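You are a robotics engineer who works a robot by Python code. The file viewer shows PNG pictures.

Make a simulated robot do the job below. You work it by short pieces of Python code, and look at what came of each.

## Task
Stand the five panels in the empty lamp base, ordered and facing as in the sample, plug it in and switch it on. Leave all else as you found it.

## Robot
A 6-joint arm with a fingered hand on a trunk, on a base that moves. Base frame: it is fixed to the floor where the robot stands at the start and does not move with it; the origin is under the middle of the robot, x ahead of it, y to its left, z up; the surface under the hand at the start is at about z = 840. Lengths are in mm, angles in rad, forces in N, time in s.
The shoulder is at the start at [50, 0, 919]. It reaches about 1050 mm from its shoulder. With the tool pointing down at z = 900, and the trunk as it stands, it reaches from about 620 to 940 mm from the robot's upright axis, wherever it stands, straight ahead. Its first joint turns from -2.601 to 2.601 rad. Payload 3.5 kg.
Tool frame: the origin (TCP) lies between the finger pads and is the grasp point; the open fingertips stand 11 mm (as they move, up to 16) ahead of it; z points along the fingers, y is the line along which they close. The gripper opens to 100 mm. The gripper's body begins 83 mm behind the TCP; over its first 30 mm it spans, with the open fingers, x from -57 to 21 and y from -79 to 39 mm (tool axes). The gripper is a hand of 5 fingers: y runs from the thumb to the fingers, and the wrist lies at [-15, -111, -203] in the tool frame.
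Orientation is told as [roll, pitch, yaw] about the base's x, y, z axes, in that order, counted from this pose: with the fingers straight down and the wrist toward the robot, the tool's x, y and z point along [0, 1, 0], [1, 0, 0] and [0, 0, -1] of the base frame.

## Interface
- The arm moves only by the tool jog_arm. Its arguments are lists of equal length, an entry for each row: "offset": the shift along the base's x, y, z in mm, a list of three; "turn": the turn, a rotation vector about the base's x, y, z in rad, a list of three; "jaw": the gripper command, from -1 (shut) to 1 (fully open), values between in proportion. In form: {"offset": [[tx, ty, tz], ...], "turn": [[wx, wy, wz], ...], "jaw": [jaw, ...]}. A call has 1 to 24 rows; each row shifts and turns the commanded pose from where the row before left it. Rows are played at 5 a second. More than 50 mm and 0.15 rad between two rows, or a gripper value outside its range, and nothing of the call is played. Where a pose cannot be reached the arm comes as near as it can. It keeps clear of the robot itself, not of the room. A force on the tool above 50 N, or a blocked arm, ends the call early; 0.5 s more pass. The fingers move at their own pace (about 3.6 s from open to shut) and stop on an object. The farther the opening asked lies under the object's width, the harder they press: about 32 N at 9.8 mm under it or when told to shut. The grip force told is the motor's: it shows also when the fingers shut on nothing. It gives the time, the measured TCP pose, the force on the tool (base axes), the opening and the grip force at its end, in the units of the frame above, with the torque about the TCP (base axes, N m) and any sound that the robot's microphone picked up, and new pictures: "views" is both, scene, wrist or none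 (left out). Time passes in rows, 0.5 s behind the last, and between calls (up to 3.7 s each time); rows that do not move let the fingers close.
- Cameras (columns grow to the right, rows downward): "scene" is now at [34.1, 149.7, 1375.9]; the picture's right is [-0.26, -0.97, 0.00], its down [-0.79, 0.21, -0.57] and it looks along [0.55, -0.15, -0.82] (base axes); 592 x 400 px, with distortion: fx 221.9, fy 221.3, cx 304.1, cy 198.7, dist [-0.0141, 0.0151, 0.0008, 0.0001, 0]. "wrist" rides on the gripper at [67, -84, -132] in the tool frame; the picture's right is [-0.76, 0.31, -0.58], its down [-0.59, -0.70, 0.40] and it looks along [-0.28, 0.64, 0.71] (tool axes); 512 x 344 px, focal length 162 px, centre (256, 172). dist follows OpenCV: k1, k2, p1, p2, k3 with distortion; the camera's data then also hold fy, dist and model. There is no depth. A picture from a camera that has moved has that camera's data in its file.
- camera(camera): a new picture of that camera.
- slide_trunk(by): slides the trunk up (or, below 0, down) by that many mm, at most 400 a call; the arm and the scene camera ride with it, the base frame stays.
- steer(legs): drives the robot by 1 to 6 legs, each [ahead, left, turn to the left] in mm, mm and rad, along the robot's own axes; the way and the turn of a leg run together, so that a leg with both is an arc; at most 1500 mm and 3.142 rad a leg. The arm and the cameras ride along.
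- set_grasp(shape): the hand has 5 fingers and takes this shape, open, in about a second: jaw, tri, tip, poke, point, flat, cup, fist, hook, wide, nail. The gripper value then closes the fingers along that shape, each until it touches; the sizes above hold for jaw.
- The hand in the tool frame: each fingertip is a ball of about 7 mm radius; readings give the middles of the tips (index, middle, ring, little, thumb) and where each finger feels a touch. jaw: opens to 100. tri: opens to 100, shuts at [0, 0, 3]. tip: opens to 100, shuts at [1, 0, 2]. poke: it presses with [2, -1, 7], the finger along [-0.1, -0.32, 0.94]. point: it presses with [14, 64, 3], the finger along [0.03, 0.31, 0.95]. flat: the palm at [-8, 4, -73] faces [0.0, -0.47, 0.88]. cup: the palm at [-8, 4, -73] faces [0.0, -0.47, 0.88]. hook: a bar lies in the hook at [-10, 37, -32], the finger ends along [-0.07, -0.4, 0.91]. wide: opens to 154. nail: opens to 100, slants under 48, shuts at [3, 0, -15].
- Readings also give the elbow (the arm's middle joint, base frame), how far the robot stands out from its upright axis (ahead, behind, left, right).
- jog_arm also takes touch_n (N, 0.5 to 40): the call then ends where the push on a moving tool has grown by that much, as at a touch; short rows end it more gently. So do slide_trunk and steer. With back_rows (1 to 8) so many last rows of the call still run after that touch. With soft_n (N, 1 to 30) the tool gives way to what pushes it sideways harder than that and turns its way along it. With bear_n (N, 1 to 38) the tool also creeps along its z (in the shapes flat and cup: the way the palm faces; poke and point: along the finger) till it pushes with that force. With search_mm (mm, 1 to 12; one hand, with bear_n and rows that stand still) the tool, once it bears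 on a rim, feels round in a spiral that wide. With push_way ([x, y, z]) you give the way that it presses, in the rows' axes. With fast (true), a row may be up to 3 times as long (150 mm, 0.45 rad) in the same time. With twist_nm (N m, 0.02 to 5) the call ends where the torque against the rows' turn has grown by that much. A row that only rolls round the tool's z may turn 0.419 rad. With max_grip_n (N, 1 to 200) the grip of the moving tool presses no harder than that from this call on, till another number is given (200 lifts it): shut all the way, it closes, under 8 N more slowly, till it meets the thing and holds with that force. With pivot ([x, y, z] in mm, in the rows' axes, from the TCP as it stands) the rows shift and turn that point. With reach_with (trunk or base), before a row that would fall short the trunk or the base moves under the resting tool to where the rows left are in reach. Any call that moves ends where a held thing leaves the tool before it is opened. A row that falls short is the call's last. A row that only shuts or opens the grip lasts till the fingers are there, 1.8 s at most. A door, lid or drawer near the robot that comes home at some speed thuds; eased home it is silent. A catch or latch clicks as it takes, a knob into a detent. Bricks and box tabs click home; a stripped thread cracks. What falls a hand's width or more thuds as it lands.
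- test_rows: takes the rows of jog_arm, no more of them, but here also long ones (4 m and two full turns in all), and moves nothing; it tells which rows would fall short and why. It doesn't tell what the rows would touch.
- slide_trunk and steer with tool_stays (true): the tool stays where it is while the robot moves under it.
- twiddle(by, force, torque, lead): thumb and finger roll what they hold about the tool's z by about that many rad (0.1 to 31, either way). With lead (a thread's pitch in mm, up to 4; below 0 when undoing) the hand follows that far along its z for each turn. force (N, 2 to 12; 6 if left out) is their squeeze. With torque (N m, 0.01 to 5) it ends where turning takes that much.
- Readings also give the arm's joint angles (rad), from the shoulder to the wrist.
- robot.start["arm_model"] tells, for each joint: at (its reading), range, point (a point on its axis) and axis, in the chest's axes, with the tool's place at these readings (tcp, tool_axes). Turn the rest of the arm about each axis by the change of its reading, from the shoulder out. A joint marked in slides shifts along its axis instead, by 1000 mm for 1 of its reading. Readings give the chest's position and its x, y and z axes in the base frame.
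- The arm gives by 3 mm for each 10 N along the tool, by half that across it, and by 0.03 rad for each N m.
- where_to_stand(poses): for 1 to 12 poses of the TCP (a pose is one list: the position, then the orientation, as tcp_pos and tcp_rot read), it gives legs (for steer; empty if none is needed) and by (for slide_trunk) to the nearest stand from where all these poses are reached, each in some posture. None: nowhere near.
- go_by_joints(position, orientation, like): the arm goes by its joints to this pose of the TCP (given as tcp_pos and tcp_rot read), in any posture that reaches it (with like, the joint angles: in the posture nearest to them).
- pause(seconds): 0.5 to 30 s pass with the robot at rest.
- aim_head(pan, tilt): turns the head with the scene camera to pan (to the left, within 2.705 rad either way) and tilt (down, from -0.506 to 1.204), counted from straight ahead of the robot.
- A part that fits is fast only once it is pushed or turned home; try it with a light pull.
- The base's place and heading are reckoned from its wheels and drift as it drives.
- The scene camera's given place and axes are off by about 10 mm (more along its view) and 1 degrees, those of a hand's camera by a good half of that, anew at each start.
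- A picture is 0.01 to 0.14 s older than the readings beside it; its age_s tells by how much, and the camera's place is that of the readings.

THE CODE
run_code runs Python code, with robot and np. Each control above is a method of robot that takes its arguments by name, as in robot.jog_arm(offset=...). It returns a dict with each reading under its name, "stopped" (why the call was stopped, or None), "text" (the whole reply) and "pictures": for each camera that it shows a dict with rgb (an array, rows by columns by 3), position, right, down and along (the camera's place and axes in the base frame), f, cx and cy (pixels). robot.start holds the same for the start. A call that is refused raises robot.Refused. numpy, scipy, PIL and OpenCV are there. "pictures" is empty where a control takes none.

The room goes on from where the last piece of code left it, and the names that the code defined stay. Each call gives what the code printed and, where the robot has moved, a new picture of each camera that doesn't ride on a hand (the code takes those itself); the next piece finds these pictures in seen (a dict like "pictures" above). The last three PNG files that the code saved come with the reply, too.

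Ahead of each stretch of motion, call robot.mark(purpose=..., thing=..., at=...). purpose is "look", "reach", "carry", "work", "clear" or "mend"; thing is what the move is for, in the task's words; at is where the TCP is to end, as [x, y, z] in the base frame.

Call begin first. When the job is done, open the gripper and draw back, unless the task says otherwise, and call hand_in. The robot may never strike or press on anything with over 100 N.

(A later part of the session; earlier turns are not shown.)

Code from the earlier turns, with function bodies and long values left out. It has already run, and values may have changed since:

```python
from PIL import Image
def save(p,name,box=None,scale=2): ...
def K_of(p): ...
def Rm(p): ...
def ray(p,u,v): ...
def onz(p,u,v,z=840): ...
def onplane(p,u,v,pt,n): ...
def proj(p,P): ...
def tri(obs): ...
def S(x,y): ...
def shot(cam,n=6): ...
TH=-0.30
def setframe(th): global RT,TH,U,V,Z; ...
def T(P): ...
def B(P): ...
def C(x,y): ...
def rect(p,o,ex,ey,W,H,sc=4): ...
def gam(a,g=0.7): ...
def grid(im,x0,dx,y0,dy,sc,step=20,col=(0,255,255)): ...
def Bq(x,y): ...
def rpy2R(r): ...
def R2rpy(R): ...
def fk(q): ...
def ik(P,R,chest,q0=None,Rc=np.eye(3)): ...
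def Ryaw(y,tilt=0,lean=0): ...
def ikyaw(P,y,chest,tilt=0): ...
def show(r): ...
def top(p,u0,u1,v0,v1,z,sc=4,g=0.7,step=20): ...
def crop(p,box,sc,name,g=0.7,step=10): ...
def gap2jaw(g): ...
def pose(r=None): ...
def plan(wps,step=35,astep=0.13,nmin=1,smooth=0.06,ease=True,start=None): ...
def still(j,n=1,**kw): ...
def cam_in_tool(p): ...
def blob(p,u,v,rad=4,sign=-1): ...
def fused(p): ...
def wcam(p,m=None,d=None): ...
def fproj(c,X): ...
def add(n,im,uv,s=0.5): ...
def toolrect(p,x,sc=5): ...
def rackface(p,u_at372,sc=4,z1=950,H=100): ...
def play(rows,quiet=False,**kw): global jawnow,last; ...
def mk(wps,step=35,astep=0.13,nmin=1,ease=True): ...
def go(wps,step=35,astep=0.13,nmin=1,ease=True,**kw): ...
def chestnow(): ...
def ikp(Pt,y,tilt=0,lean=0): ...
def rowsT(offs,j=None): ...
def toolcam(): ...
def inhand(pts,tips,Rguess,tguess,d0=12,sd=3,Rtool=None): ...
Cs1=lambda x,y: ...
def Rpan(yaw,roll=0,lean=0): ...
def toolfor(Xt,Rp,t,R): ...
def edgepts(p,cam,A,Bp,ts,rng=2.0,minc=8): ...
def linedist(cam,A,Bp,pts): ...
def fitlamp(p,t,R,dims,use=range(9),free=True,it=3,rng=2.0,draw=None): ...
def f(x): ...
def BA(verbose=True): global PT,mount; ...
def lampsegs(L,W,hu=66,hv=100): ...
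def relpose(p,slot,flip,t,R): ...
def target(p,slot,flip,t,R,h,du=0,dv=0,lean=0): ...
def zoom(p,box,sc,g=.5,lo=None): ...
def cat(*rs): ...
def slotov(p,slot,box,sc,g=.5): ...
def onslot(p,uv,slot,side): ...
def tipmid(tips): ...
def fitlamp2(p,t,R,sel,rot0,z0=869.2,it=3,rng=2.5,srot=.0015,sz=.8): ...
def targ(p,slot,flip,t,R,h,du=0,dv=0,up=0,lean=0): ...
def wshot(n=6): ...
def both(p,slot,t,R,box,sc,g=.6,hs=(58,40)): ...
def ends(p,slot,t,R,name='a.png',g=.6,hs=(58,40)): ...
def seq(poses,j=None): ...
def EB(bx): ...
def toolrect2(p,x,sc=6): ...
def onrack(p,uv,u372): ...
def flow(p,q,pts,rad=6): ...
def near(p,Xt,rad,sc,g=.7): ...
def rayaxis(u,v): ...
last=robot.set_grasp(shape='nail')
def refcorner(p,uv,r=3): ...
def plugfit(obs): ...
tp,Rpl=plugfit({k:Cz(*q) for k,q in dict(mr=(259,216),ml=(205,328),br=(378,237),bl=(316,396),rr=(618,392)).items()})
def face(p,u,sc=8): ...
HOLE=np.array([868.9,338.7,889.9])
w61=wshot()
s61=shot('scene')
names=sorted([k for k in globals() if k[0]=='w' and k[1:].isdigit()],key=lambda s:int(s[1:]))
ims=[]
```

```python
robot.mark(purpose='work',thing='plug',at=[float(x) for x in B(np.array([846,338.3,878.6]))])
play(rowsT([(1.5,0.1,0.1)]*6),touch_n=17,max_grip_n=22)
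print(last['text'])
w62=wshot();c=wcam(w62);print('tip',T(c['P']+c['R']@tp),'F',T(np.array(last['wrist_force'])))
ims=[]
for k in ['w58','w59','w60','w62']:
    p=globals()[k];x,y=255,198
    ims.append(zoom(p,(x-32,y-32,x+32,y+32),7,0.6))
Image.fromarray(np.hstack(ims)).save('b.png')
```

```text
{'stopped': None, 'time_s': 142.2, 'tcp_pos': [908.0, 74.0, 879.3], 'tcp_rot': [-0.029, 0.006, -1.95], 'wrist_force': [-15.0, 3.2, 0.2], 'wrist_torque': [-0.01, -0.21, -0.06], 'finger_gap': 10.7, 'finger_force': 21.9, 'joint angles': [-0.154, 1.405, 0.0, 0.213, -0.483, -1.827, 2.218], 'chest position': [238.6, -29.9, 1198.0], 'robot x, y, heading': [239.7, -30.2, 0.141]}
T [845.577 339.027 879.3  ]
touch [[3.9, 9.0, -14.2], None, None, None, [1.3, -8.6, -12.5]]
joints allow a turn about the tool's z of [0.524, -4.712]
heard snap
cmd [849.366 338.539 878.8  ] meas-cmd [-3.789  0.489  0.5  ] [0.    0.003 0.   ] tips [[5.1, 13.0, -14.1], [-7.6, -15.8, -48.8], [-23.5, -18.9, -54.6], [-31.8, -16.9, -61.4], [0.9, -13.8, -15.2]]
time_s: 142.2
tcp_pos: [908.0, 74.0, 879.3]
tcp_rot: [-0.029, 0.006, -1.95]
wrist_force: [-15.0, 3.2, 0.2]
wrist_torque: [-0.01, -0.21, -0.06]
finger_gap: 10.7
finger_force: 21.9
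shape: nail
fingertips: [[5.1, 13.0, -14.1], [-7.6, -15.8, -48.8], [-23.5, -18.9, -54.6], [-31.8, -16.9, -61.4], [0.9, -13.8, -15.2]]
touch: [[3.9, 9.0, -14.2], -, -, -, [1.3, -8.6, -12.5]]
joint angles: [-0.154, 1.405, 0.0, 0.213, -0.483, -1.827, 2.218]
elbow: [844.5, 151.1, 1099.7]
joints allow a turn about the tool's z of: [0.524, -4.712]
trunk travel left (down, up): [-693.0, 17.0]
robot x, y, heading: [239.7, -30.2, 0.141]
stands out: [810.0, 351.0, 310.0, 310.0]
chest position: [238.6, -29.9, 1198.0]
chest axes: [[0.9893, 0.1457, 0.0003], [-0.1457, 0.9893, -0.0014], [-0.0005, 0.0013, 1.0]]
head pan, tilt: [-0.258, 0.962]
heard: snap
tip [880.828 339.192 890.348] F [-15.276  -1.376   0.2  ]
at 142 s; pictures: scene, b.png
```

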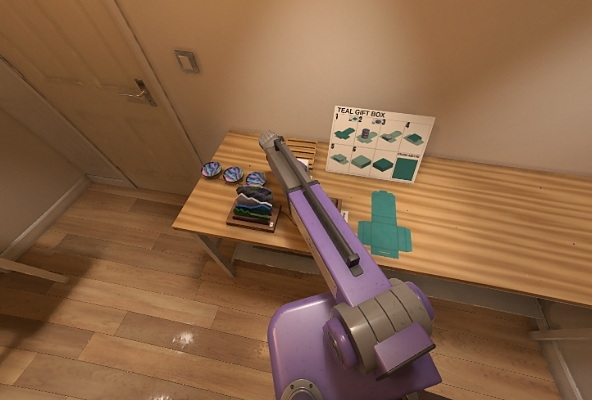

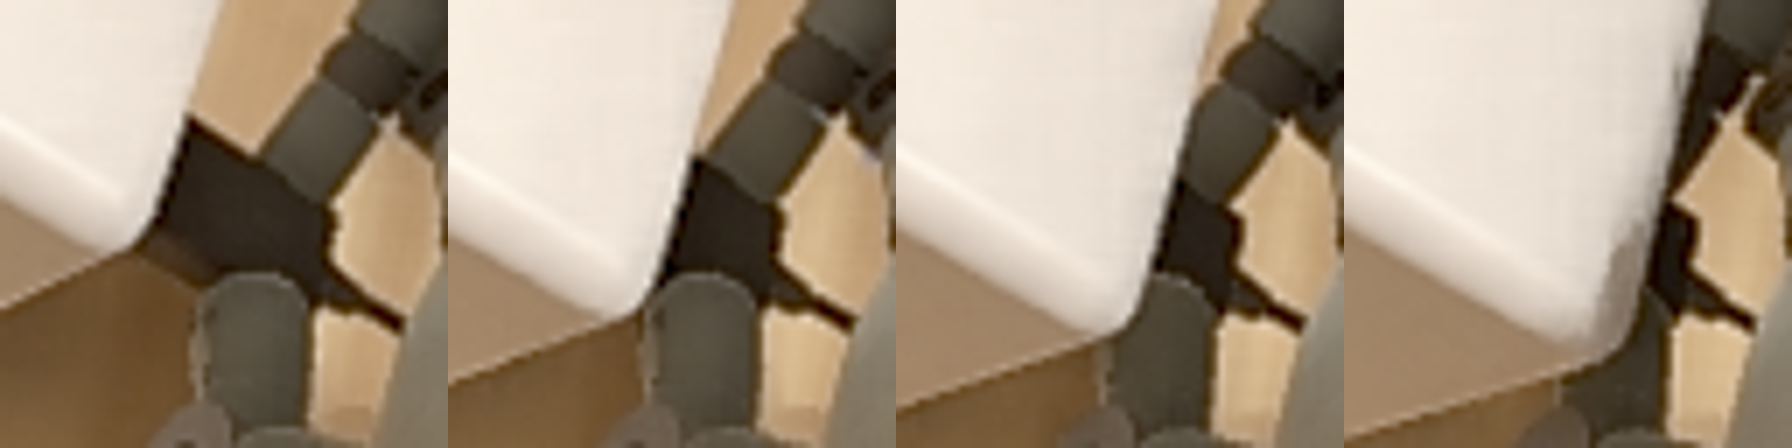

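```python
robot.mark(purpose='work',thing='plug',at=[float(x) for x in B(np.array([843.4,338.5,878.8]))])
play(rowsT([(-2,0,0),(-2,0,0),(-1.2,0,0),(-0.8,0,0),(0,0,0),(0,0,0)]))
print(last['text'])
w63=wshot();c=wcam(w63);print('tip',T(c['P']+c['R']@tp),'F',T(np.array(last['wrist_force'])))
ims=[]
for k in ['w59','w60','w62','w63']:
    p=globals()[k];x,y=255,198
    ims.append(zoom(p,(x-32,y-32,x+32,y+32),7,0.6))
Image.fromarray(np.hstack(ims)).save('b.png')
```

```text
{'stopped': None, 'time_s': 143.5, 'tcp_pos': [907.3, 75.5, 878.5], 'tcp_rot': [-0.029, 0.006, -1.948], 'wrist_force': [-4.0, 1.6, -0.8], 'wrist_torque': [0.0, -0.06, 0.07], 'finger_gap': 10.6, 'finger_force': 22.4, 'joint angles': [-0.155, 1.405, 0.0, 0.209, -0.483, -1.827, 2.218], 'chest position': [239.0, -27.6, 1197.7], 'robot x, y, heading': [239.8, -30.2, 0.141]}
T [844.465 340.253 878.5  ]
mean force [-3.68, 1.79, -0.2]
touch [[4.9, 8.8, -13.8], None, None, None, [3.5, -8.6, -10.5]]
joints allow a turn about the tool's z of [0.524, -4.712]
cmd [843.366 338.539 878.8  ] meas-cmd [ 1.099  1.715 -0.3  ] [0.    0.003 0.002] tips [[5.1, 13.0, -14.1], [-7.6, -15.8, -48.8], [-23.5, -18.9, -54.6], [-31.8, -16.9, -61.4], [2.6, -13.5, -14.5]]
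time_s: 143.5
tcp_pos: [907.3, 75.5, 878.5]
tcp_rot: [-0.029, 0.006, -1.948]
wrist_force: [-4.0, 1.6, -0.8]
mean force: [-3.68, 1.79, -0.2]
wrist_torque: [0.0, -0.06, 0.07]
finger_gap: 10.6
finger_force: 22.4
shape: nail
fingertips: [[5.1, 13.0, -14.1], [-7.6, -15.8, -48.8], [-23.5, -18.9, -54.6], [-31.8, -16.9, -61.4], [2.6, -13.5, -14.5]]
touch: [[4.9, 8.8, -13.8], -, -, -, [3.5, -8.6, -10.5]]
joint angles: [-0.155, 1.405, 0.0, 0.209, -0.483, -1.827, 2.218]
elbow: [845.8, 147.8, 1099.0]
joints allow a turn about the tool's z of: [0.524, -4.712]
trunk travel left (down, up): [-693.0, 17.0]
robot x, y, heading: [239.8, -30.2, 0.141]
stands out: [808.0, 351.0, 310.0, 310.0]
chest position: [239.0, -27.6, 1197.7]
chest axes: [[0.9893, 0.1457, -0.0007], [-0.1457, 0.9893, -0.001], [0.0005, 0.0011, 1.0]]
head pan, tilt: [-0.258, 0.962]
tip [879.04  340.872 890.048] F [-4.294  0.346 -0.8  ]
at 144 s; pictures: scene, b.png
```

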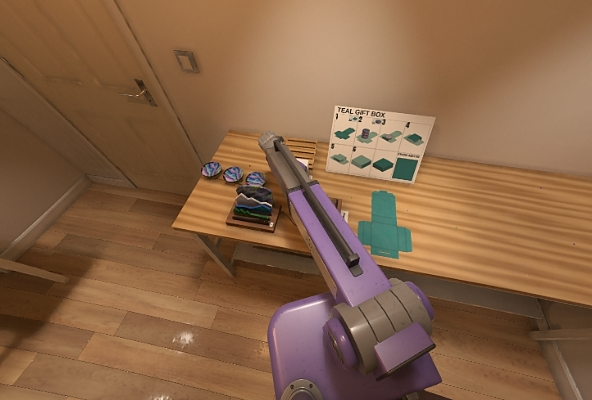

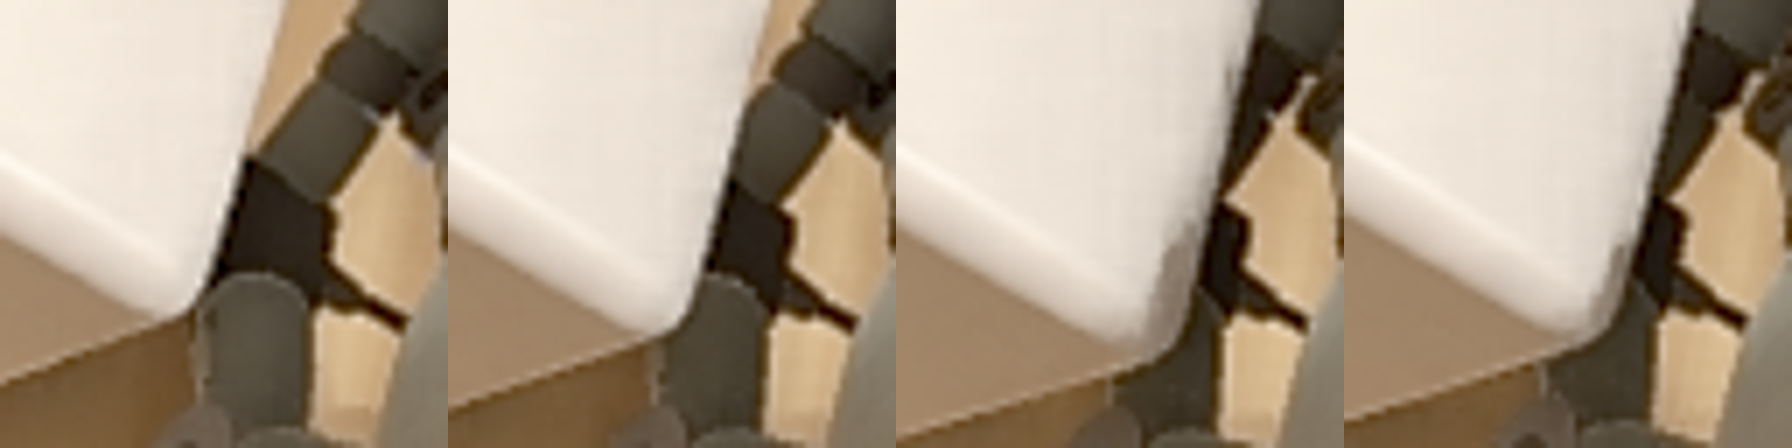

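```python
robot.mark(purpose='work',thing='plug',at=[float(x) for x in B(np.array([840.4,338.5,878.8]))])
play(rowsT([(-1.5,0,0),(-1.5,0,0),(0,0,0),(0,0,0)]))
w64=wshot();c=wcam(w64);print('tip',T(c['P']+c['R']@tp),'F',T(np.array(last['mean force'])))
ims=[]
for k in ['w60','w62','w63','w64']:
    p=globals()[k];x,y=255,198
    ims.append(zoom(p,(x-32,y-32,x+32,y+32),7,0.6))
Image.fromarray(np.hstack(ims)).save('b.png')
```

```text
{'stopped': None, 'time_s': 144.4, 'tcp_pos': [905.4, 75.7, 878.7], 'tcp_rot': [-0.029, 0.009, -1.947], 'wrist_force': [2.7, 0.8, -0.2], 'wrist_torque': [0.03, 0.04, 0.11], 'finger_gap': 10.3, 'finger_force': 21.7, 'joint angles': [-0.157, 1.405, 0.0, 0.209, -0.483, -1.829, 2.218], 'chest position': [240.6, -29.3, 1196.8], 'robot x, y, heading': [239.8, -30.2, 0.141]}
T [842.591 339.883 878.7  ]
mean force [2.3, 0.73, 0.1]
touch [[4.3, 9.0, -13.6], None, None, None, [5.5, -8.9, -11.3]]
joints allow a turn about the tool's z of [0.524, -4.712]
cmd [840.366 338.539 878.8  ] meas-cmd [ 2.225  1.344 -0.1  ] [0.003 0.002 0.003] tips [[5.1, 13.0, -14.1], [-7.6, -15.8, -48.8], [-23.5, -18.9, -54.6], [-31.8, -16.9, -61.4], [4.2, -14.2, -15.0]]
tip [877.433 340.455 889.336] F [1.982 1.377 0.1  ]
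at 144 s; pictures: scene, b.png
```

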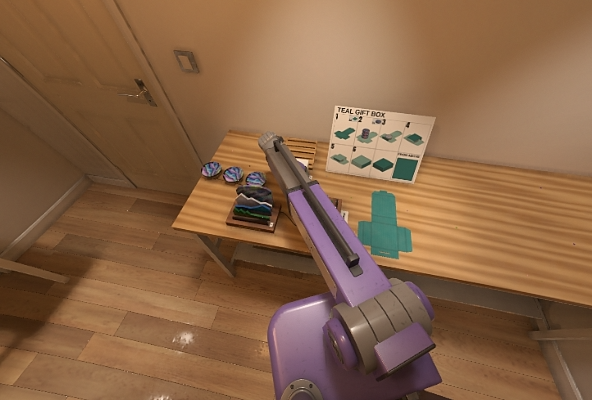

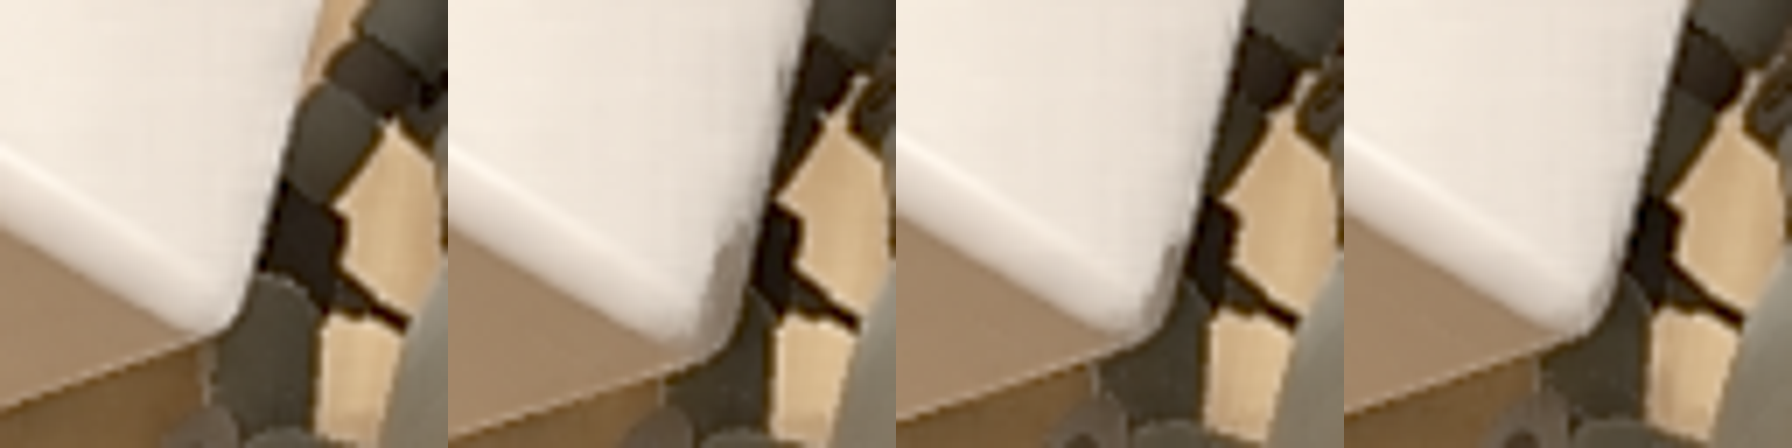

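```python
SW=np.array([598,396.5,875.])
ims=[];lab=[]
names=sorted([k for k in globals() if k[0]=='w' and k[1:].isdigit()],key=lambda s:int(s[1:]))
from PIL import ImageDraw
for k in names:
    p=globals()[k]
    try: c=wcam(p)
    except Exception as e: continue
    d=(B(SW)-c['position'])@c['along']
    if d<10: continue
    x,y=fproj(c,B(SW))[0];x=int(round(x));y=int(round(y))
    if 16<=x<496 and 16<=y<328 and d<300:
        im=Image.fromarray(zoom(p,(x-16,y-16,x+16,y+16),7,1.0));ImageDraw.Draw(im).text((2,2),f'{k} {x},{y} d{d:.0f}',fill=(0,255,0));ims.append(np.array(im))
print(len(ims))
while len(ims)%7: ims.append(np.zeros_like(ims[0]))
Image.fromarray(np.vstack([np.hstack(ims[i:i+7]) for i in range(0,len(ims),7)])).save('a.png')
```

```text
32
at 144 s; pictures: a.png
```

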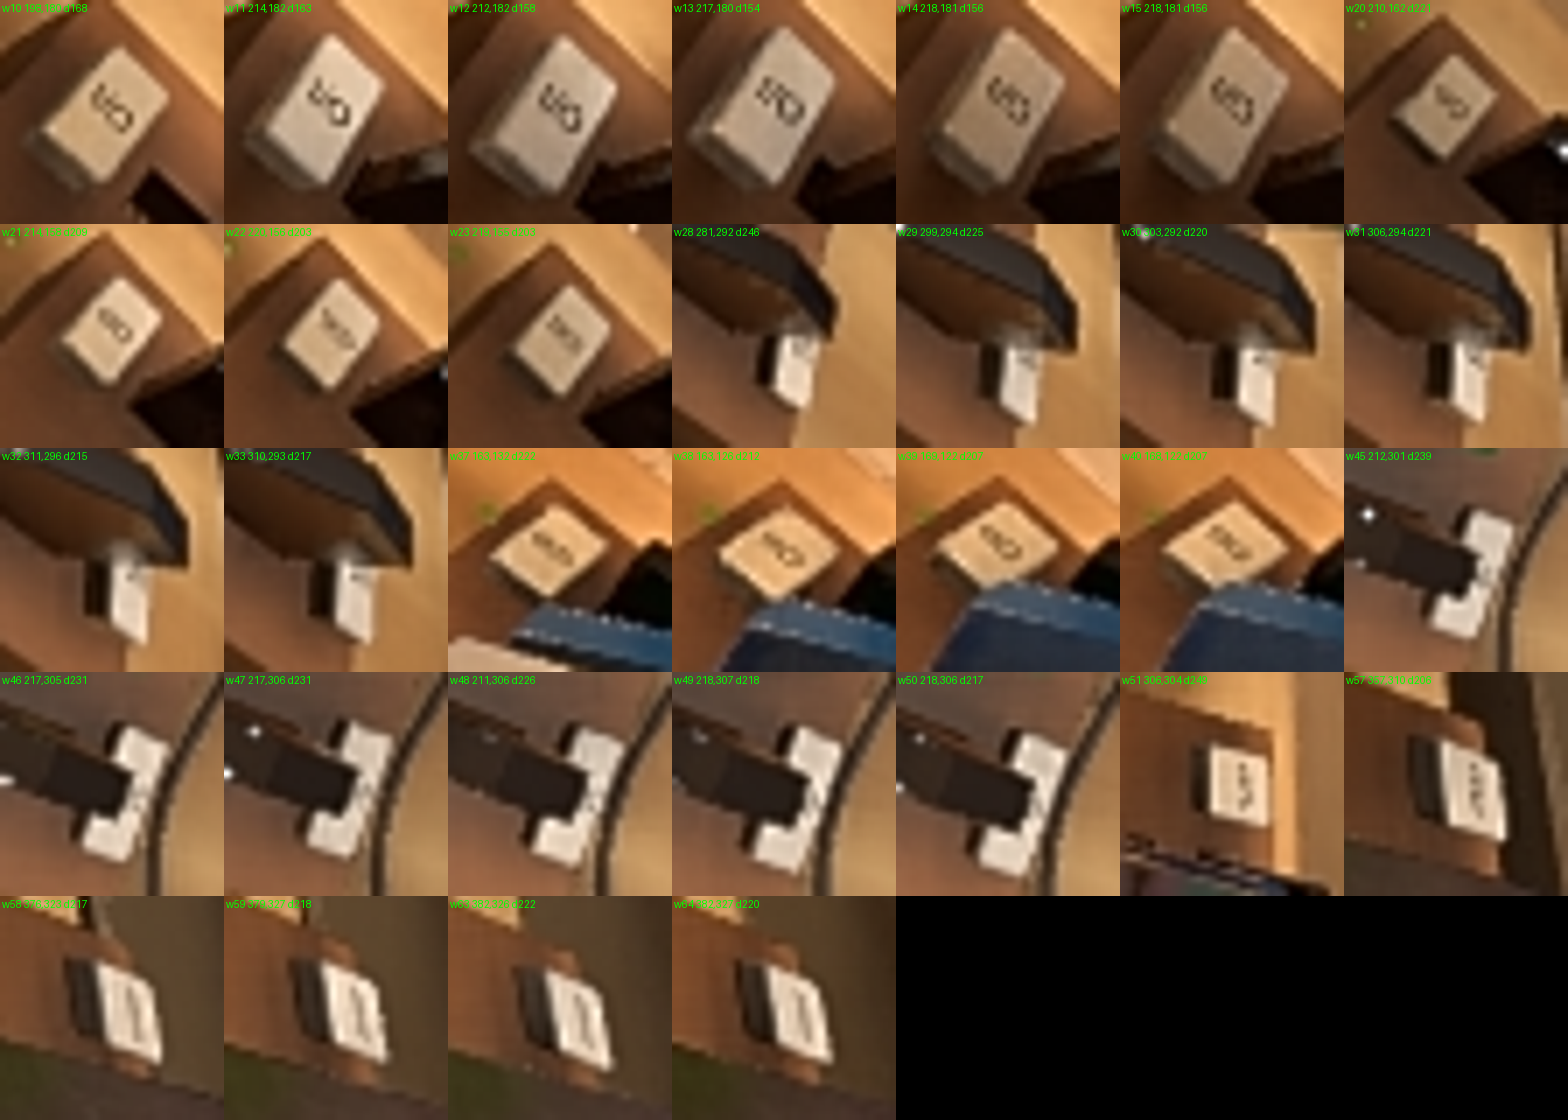

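```python
obs={'w10':[(122,45),(168,95),(91,183),(41,129)],'w12':[(117,35),(169,77),(112,183),(53,135)],'w13':[(111,26),(163,72),(98,177),(41,125)],
'w21':[(120,52),(162,95),(108,162),(63,115)],'w38':[(114,58),(167,102),(105,152),(47,106)],'w49':[(128,55),(171,66),(128,202),(79,189)],
'w51':[(88,72),(147,84),(148,154),(88,143)],'w57':[(94,67),(153,90),(163,171),(103,153)]}
from scipy.optimize import least_squares
grp={}
for k,pts in obs.items():
    c=wcam(globals()[k]);x,y=np.round(fproj(c,B(SW))[0]).astype(int)
    px=[(x-16+a/7-.5,y-16+b/7-.5) for a,b in pts]
    Q=np.array([onz(c,*q,875) for q in px]); 
    if abs(Q[0][0]-598)>40: Q=np.array([T(q) for q in Q])
    m=Q.mean(0);print(k,m.round(1),[tuple((q-m)[:2].round(1)) for q in Q])
    for q,pp in zip(Q,px): grp.setdefault((int(np.sign(q[0]-m[0])),int(np.sign(q[1]-m[1]))),[]).append((c,np.array(pp)))
for key,l in sorted(grp.items()):
    r=least_squares(lambda X:np.concatenate([fproj(c,B(X))[0]-pp for c,pp in l]),SW);print(key,len(l),r.x.round(1),np.sqrt(np.mean(r.fun**2)).round(2))
```

```text
w10 [598.6 395.1 875. ] [(np.float64(-10.5), np.float64(-4.7)), (np.float64(-9.9), np.float64(5.7)), (np.float64(10.7), np.float64(4.6)), (np.float64(9.7), np.float64(-5.6))]
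w12 [596.5 395.8 875. ] [(np.float64(-9.1), np.float64(-5.3)), (np.float64(-10.0), np.float64(4.8)), (np.float64(9.4), np.float64(5.6)), (np.float64(9.6), np.float64(-5.1))]
w13 [597.5 394.1 875. ] [(np.float64(-9.5), np.float64(-4.9)), (np.float64(-10.1), np.float64(5.4)), (np.float64(9.9), np.float64(5.0)), (np.float64(9.7), np.float64(-5.4))]
w21 [597.6 395.1 875. ] [(np.float64(-9.8), np.float64(-5.5)), (np.float64(-9.9), np.float64(5.6)), (np.float64(10.0), np.float64(5.6)), (np.float64(9.7), np.float64(-5.7))]
w38 [597.  394.4 875. ] [(np.float64(-9.4), np.float64(-5.8)), (np.float64(-9.8), np.float64(5.5)), (np.float64(9.4), np.float64(5.8)), (np.float64(9.8), np.float64(-5.6))]
w49 [597.3 393.4 875. ] [(np.float64(9.9), np.float64(5.8)), (np.float64(10.9), np.float64(-5.1)), (np.float64(-10.1), np.float64(-6.3)), (np.float64(-10.7), np.float64(5.5))]
w51 [596.5 395.3 875. ] [(np.float64(10.1), np.float64(-5.9)), (np.float64(-10.2), np.float64(-6.4)), (np.float64(-10.0), np.float64(6.0)), (np.float64(10.1), np.float64(6.3))]
w57 [593.8 396.3 875. ] [(np.float64(10.3), np.float64(-6.0)), (np.float64(-10.7), np.float64(-5.9)), (np.float64(-10.2), np.float64(5.9)), (np.float64(10.6), np.float64(6.1))]
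(-1, -1) 8 [588.4 389.6 876.6] 0.68
(-1, 1) 8 [587.3 400.7 875.7] 0.83
(1, -1) 8 [608.  389.4 876.5] 0.66
(1, 1) 8 [607.3 400.7 875.5] 1.02
at 144 s; pictures: none, as the robot has not moved
```

```python
SW=np.array([597.7,394.6,876.])
tops={598:899,620.5:925,643:942,666:972,688:997}
PP=np.array([[u+du,v,z] for u,zt in tops.items() for du in(-4,4) for v in np.linspace(406.5,558,32) for z in np.linspace(870,zt,12)])
def boxd(Q,lo,hi): return np.linalg.norm(np.maximum(0,np.maximum(np.array(lo)-Q,Q-np.array(hi))),axis=1).min()
pk=np.array([2,-1,7.]);fa=np.array([-0.1,-0.32,0.94]);ball=pk-7*fa
for y in (0,-0.3,-0.6,-0.9,-1.2):
  for tilt,lean in((0,0),(0.15,0),(0.15,-0.15),(0.15,0.15)):
    R=Ryaw(TH+y,tilt,lean);P=B(SW+[0,0,7])-R@ball
    Q=(np.array([B(p) for p in PP])-P)@R
    q=ikp(T(P),y,tilt,lean)
    print(y,tilt,lean,np.round(q,2) if not isinstance(q,tuple) else q,'finger',T(R@fa).round(2),'hand',boxd(Q,[-58,-55,-127],[23,40,-28]).round(0),'cam',np.linalg.norm(Q-[67,-84,-132],axis=1).min().round(0))
```

```text
0 0 0 [-0.55  1.28  0.   -0.09 -0.64 -1.    1.28] finger [-0.32 -0.1  -0.94] hand 0.0 cam 138.0
0 0.15 0 [-0.5   1.25  0.   -0.11 -0.6  -0.83  1.32] finger [-0.32  0.04 -0.94] hand 0.0 cam 143.0
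0 0.15 -0.15 [-0.58  1.19  0.   -0.12 -0.87 -0.82  1.59] finger [-0.18  0.05 -0.98] hand 0.0 cam 149.0
0 0.15 0.15 [-0.43  1.3   0.   -0.1  -0.37 -0.9   1.09] finger [-0.46  0.03 -0.89] hand 0.0 cam 138.0
-0.3 0 0 [-0.6   1.3   0.   -0.06 -0.67 -1.22  1.56] finger [-0.34 -0.   -0.94] hand 0.0 cam 122.0
-0.3 0.15 0 [-0.58  1.27  0.   -0.09 -0.69 -1.06  1.66] finger [-0.29  0.13 -0.94] hand 1.0 cam 132.0
-0.3 0.15 -0.15 [-0.66  1.22  0.   -0.09 -0.87 -1.11  1.83] finger [-0.15  0.1  -0.98] hand 2.0 cam 134.0
-0.3 0.15 0.15 [-0.5   1.31  0.   -0.09 -0.49 -1.06  1.47] finger [-0.43  0.17 -0.89] hand 1.0 cam 129.0
-0.6 0 0 [-0.62  1.32  0.   -0.03 -0.65 -1.43  1.79] finger [-0.32  0.1  -0.94] hand 0.0 cam 105.0
-0.6 0.15 0 [-0.62  1.29  0.   -0.06 -0.69 -1.29  1.92] finger [-0.24  0.22 -0.94] hand 5.0 cam 118.0
-0.6 0.15 -0.15 [-0.69  1.26  0.   -0.05 -0.83 -1.37  2.03] finger [-0.12  0.14 -0.98] hand 5.0 cam 116.0
-0.6 0.15 0.15 [-0.54  1.32  0.   -0.07 -0.53 -1.23  1.79] finger [-0.36  0.29 -0.89] hand 5.0 cam 113.0
-0.9 0 0 [-0.61  1.34  0.    0.   -0.59 -1.61  2.02] finger [-0.28  0.19 -0.94] hand 2.0 cam 80.0
-0.9 0.15 0 [-0.64  1.31  0.   -0.02 -0.64 -1.5   2.14] finger [-0.17  0.28 -0.94] hand 6.0 cam 98.0
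-0.9 0.15 -0.15 [-0.69  1.28  0.   -0.   -0.75 -1.59  2.21] finger [-0.07  0.17 -0.98] hand 6.0 cam 97.0
-0.9 0.15 0.15 [-0.57  1.34  0.   -0.04 -0.52 -1.41  2.06] finger [-0.26  0.38 -0.89] hand 6.0 cam 95.0
-1.2 0 0 [-0.58  1.35  0.    0.03 -0.5  -1.76  2.24] finger [-0.21  0.26 -0.94] hand 2.0 cam 56.0
-1.2 0.15 0 [-0.62  1.33  0.    0.01 -0.57 -1.67  2.36] finger [-0.08  0.31 -0.94] hand 6.0 cam 75.0
-1.2 0.15 -0.15 [-0.66  1.31  0.    0.04 -0.66 -1.78  2.39] finger [-0.02  0.18 -0.98] hand 6.0 cam 70.0
-1.2 0.15 0.15 [-0.57  1.35  0.   -0.01 -0.48 -1.56  2.31] finger [-0.13  0.44 -0.89] hand 6.0 cam 79.0
at 144 s; pictures: none, as the robot has not moved
```

```python
Pm=B(np.array([735,325,928.]))
robot.mark(purpose='clear',thing='plug',at=[float(x) for x in Pm])
still(gap2jaw(28),1)
if not any(t is not None for t in (last.get('touch') or [])):
    go([(B(np.array([826,338,902.])),None,None),(Pm,Ryaw(TH-1.55,0.05,0.0),None)],step=30)
    w65=wshot();save(dict(rgb=gam(w65['rgb'])),'w65.png',None,2.5)
    c=wcam(w65);x,y=np.round(fproj(c,B(HOLE-[15,0,0]))[0]).astype(int)
    Image.fromarray(zoom(w65,(x-32,y-32,x+32,y+32),12,0.6)).save('b.png');print(x,y)
```

```text
{'stopped': None, 'time_s': 146.1, 'tcp_pos': [904.6, 75.5, 879.2], 'tcp_rot': [-0.028, 0.004, -1.95], 'wrist_force': [-0.6, -0.7, 0.1], 'wrist_torque': [-0.01, 0.02, -0.01], 'finger_gap': 28.4, 'finger_force': 0.0, 'joint angles': [-0.157, 1.405, 0.0, 0.208, -0.482, -1.829, 2.222], 'chest position': [240.2, -29.3, 1196.8], 'robot x, y, heading': [239.7, -30.2, 0.141]}
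T [841.886 339.455 879.2  ]
mean force [1.0, 0.01, -0.02]
joints allow a turn about the tool's z of [0.524, -4.712]
cmd [840.366 338.539 878.8  ] meas-cmd [1.52  0.917 0.4  ] [-0.002  0.003  0.   ] tips [[3.0, 22.1, -12.7], [-9.3, -12.1, -33.3], [-23.0, -16.8, -41.6], [-32.5, -16.5, -50.3], [2.5, -22.4, -15.3]]
{'stopped': None, 'time_s': 147.9, 'tcp_pos': [802.3, 93.2, 928.3], 'tcp_rot': [0.046, 0.003, -1.848], 'wrist_force': [-0.7, -0.2, -0.2], 'wrist_torque': [0.0, -0.02, 0.04], 'finger_gap': 28.4, 'finger_force': 0.1, 'joint angles': [-0.269, 1.456, 0.0, 0.091, -0.525, -1.831, 2.238], 'chest position': [240.2, -30.3, 1197.9], 'robot x, y, heading': [239.8, -30.2, 0.141]}
T [738.924 326.133 928.3  ]
joints allow a turn about the tool's z of [0.524, -0.698]
cmd [735. 325. 928.] meas-cmd [3.924 1.133 0.3  ] [0.004 0.003 0.002] tips [[3.0, 22.1, -12.7], [-9.2, -12.1, -32.0], [-22.2, -17.4, -41.5], [-33.4, -16.9, -49.3], [2.5, -22.4, -15.3]]
139 163
at 148 s; pictures: scene, w65.png, b.png
```

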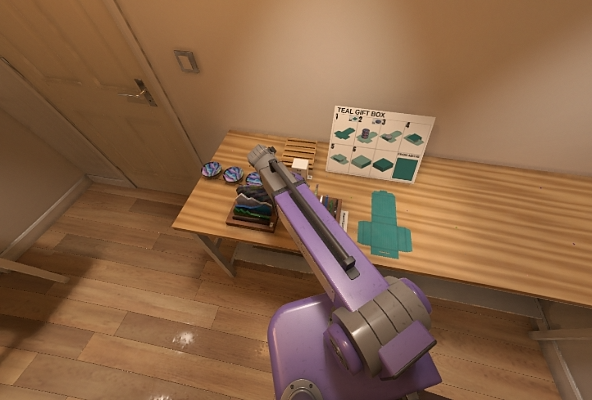

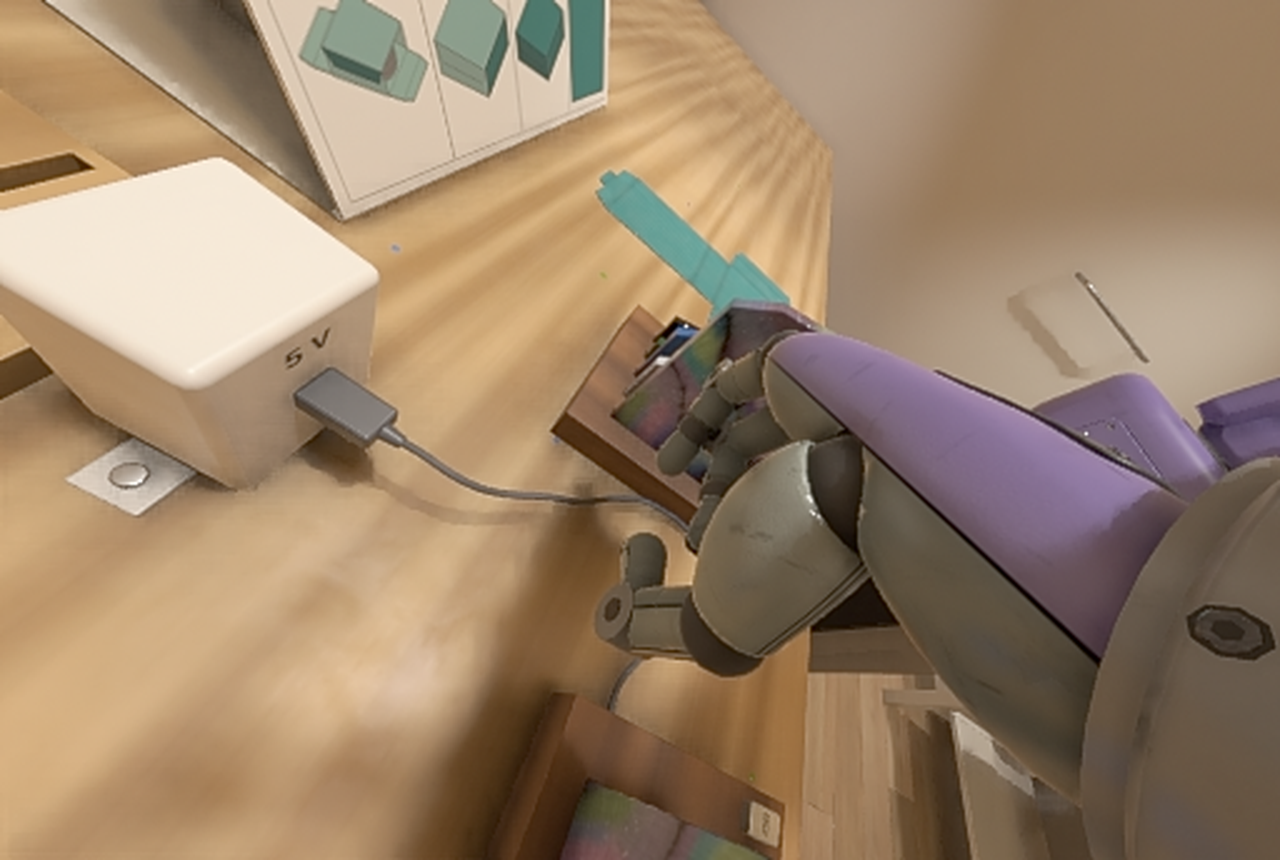

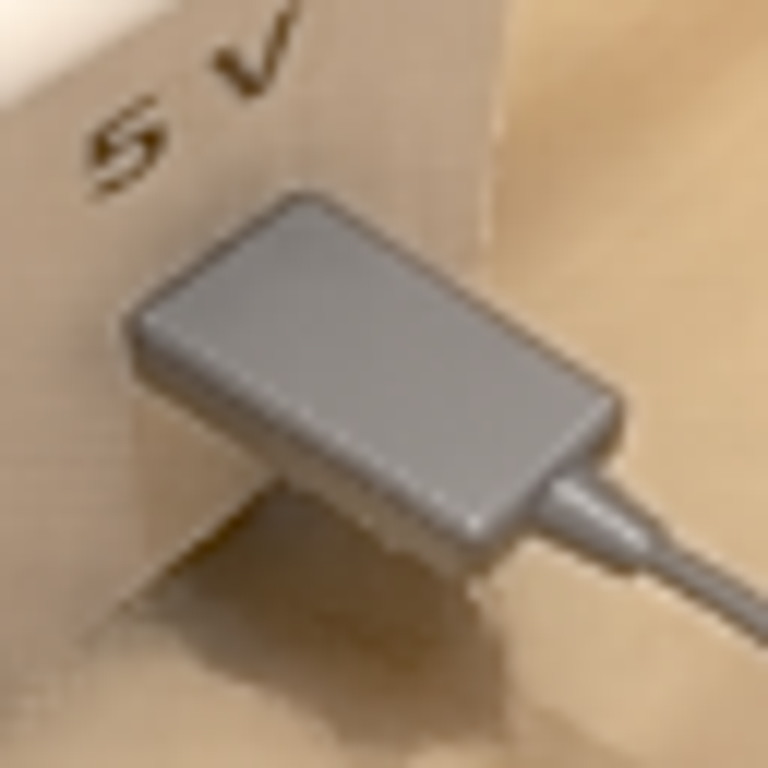

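```python
c=wcam(w65)
for a,b in[(310,192),(128,322),(620,405),(475,535)]:
    q=onz(c,139-32+a/12-.5,163-32+b/12-.5,894.4);print(np.round(q,1))
robot.mark(purpose='reach',thing='lamp switch',at=[float(x) for x in B(SW+[0,-1,20])])
last=robot.set_grasp(shape='poke');jawnow=1.0
print(last['text'])
tips=np.array(last['fingertips'])
for y in (-1.0,-1.15,-1.3,-1.45):
  for tilt,lean in((0.1,0),(0.1,-0.1),(0.2,0),(0.2,-0.1)):
    R=Ryaw(TH+y,tilt,lean);P=B(SW+[0,0,7])-R@tips[0]
    Q=(np.array([B(p) for p in PP])-P)@R
    q=ikp(T(P),y,tilt,lean);q2=ikp(T(P)+[0,-10,30],y,tilt,lean)
    print(y,tilt,lean,np.round(q,3),q2[3].round(3),'finger',T(R@fa).round(2),'hand',boxd(Q,[-58,-55,-127],[23,40,-28]).round(0),'cam',np.linalg.norm(Q-[67,-84,-132],axis=1).min().round(0),'tips',[np.linalg.norm(Q-t,axis=1).min().round(0) for t in tips])
w66=wshot();save(dict(rgb=gam(w66['rgb'])),'w66.png',None,2.5)
```

```text
[926.8  58.7 894.4]
[931.8  74.6 894.4]
[900.4  67.8 894.4]
[905.3  82.8 894.4]
time_s: 149.5
tcp_pos: [802.3, 93.3, 927.9]
tcp_rot: [0.045, 0.003, -1.848]
wrist_force: [0.6, -0.2, 0.1]
wrist_torque: [0.0, -0.02, -0.02]
finger_gap: 0.1
finger_force: 0.1
shape: poke
fingertips: [[2.3, 4.6, 1.2], [-9.5, -10.3, -27.9], [-23.4, -14.8, -35.6], [-37.0, -13.4, -39.1], [11.6, 1.8, -35.4]]
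joint angles: [-0.269, 1.456, 0.0, 0.093, -0.524, -1.833, 2.239]
elbow: [719.2, 168.4, 1141.8]
trunk travel left (down, up): [-693.0, 17.0]
robot x, y, heading: [239.7, -30.3, 0.141]
stands out: [691.0, 351.0, 310.0, 310.0]
chest position: [240.2, -30.3, 1197.9]
chest axes: [[0.9893, 0.1457, -0.0007], [-0.1457, 0.9893, -0.001], [0.0005, 0.0011, 1.0]]
head pan, tilt: [-0.258, 0.962]
-1.0 0.1 0 [-0.63   1.331  0.    -0.002 -0.6   -1.597  2.177] -0.017 finger [-0.18  0.27 -0.95] hand 5.0 cam 85.0 tips [np.float64(12.0), np.float64(22.0), np.float64(38.0), np.float64(51.0), np.float64(17.0)]
-1.0 0.1 -0.1 [-0.665  1.311  0.     0.012 -0.671 -1.66   2.211] -0.004 finger [-0.12  0.19 -0.97] hand 5.0 cam 86.0 tips [np.float64(12.0), np.float64(21.0), np.float64(38.0), np.float64(51.0), np.float64(18.0)]
-1.0 0.2 0 [-0.652  1.312  0.    -0.017 -0.643 -1.53   2.265] -0.033 finger [-0.1   0.32 -0.94] hand 8.0 cam 98.0 tips [np.float64(12.0), np.float64(23.0), np.float64(40.0), np.float64(53.0), np.float64(21.0)]
-1.0 0.2 -0.1 [-0.686  1.293  0.    -0.002 -0.71  -1.602  2.303] -0.018 finger [-0.04  0.24 -0.97] hand 8.0 cam 97.0 tips [np.float64(12.0), np.float64(23.0), np.float64(39.0), np.float64(52.0), np.float64(21.0)]
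-1.15 0.1 0 [-0.62   1.339  0.     0.015 -0.56  -1.679  2.286] 0.001 finger [-0.14  0.29 -0.95] hand 4.0 cam 74.0 tips [np.float64(12.0), np.float64(20.0), np.float64(36.0), np.float64(49.0), np.float64(16.0)]
-1.15 0.1 -0.1 [-0.651  1.321  0.     0.031 -0.623 -1.747  2.31 ] 0.016 finger [-0.09  0.2  -0.97] hand 4.0 cam 71.0 tips [np.float64(12.0), np.float64(20.0), np.float64(36.0), np.float64(49.0), np.float64(17.0)]
-1.15 0.2 0 [-0.646  1.322  0.     0.001 -0.607 -1.62   2.372] -0.014 finger [-0.05  0.33 -0.94] hand 8.0 cam 86.0 tips [np.float64(12.0), np.float64(22.0), np.float64(38.0), np.float64(51.0), np.float64(20.0)]
-1.15 0.2 -0.1 [-0.675  1.305  0.     0.018 -0.665 -1.696  2.399] 0.002 finger [-0.01  0.24 -0.97] hand 8.0 cam 84.0 tips [np.float64(12.0), np.float64(21.0), np.float64(37.0), np.float64(50.0), np.float64(20.0)]
-1.3 0.1 0 [-0.606  1.347  0.     0.032 -0.513 -1.753  2.397] 0.017 finger [-0.09  0.31 -0.95] hand 4.0 cam 63.0 tips [np.float64(12.0), np.float64(19.0), np.float64(35.0), np.float64(48.0), np.float64(16.0)]
-1.3 0.1 -0.1 [-0.631  1.33   0.     0.049 -0.569 -1.825  2.412] 0.034 finger [-0.06  0.22 -0.97] hand 4.0 cam 58.0 tips [np.float64(12.0), np.float64(18.0), np.float64(34.0), np.float64(47.0), np.float64(16.0)]
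-1.3 0.2 0 [-0.635  1.331  0.     0.019 -0.563 -1.702  2.48 ] 0.004 finger [-0.    0.33 -0.94] hand 7.0 cam 76.0 tips [np.float64(12.0), np.float64(20.0), np.float64(36.0), np.float64(49.0), np.float64(20.0)]
-1.3 0.2 -0.1 [-0.658  1.315  0.     0.038 -0.614 -1.781  2.497] 0.022 finger [ 0.03  0.24 -0.97] hand 7.0 cam 70.0 tips [np.float64(12.0), np.float64(19.0), np.float64(36.0), np.float64(49.0), np.float64(19.0)]
-1.45 0.1 0 [-0.587  1.353  0.     0.047 -0.46  -1.819  2.51 ] 0.033 finger [-0.04  0.32 -0.95] hand 2.0 cam 53.0 tips [np.float64(12.0), np.float64(17.0), np.float64(33.0), np.float64(46.0), np.float64(16.0)]
-1.45 0.1 -0.1 [-0.608  1.337  0.     0.066 -0.509 -1.895  2.519] 0.051 finger [-0.03  0.22 -0.97] hand 2.0 cam 48.0 tips [np.float64(12.0), np.float64(16.0), np.float64(32.0), np.float64(45.0), np.float64(15.0)]
-1.45 0.2 0 [-0.619  1.339  0.     0.036 -0.513 -1.776  2.589] 0.022 finger [ 0.05  0.33 -0.94] hand 6.0 cam 67.0 tips [np.float64(12.0), np.float64(18.0), np.float64(34.0), np.float64(47.0), np.float64(19.0)]
-1.45 0.2 -0.1 [-0.637  1.324  0.     0.057 -0.557 -1.858  2.6  ] 0.041 finger [ 0.07  0.23 -0.97] hand 5.0 cam 59.0 tips [np.float64(12.0), np.float64(18.0), np.float64(34.0), np.float64(47.0), np.float64(18.0)]
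at 150 s; pictures: scene, w66.png
```

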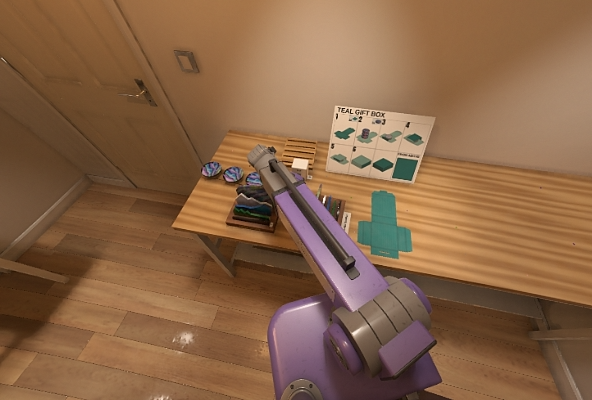

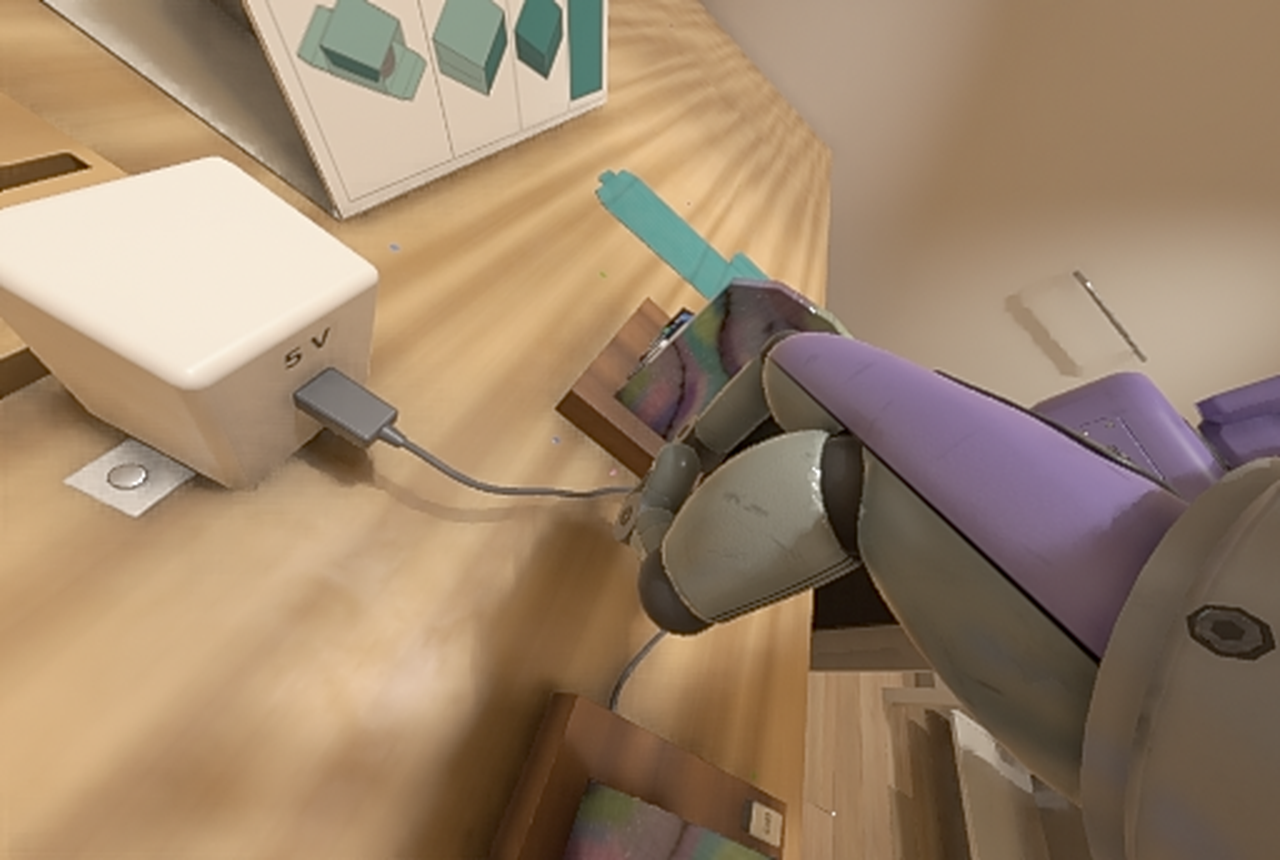

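```python
s66=shot('scene')
a=zoom(w65,(205,100,345,215),6,0.7);b=zoom(w66,(205,100,345,215),6,0.7)
Image.fromarray(np.hstack([a,b])).save('a.png')
Image.fromarray(zoom(s66,(200,130,380,260),7,0.8)).save('b.png')
for k,pts in(('w65',[(565,414),(638,306)]),('w66',[(570,392),(648,298)])):
    c=wcam(globals()[k]);print(k,[T(onz(c,x/2.5-.5,y/2.5-.5,868.5)).round(1) for x,y in pts])
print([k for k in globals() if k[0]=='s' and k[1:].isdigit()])
```

```text
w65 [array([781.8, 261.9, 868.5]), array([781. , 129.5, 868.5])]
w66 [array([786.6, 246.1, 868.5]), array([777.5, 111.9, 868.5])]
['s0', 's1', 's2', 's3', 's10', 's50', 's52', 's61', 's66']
at 150 s; pictures: a.png, b.png
```

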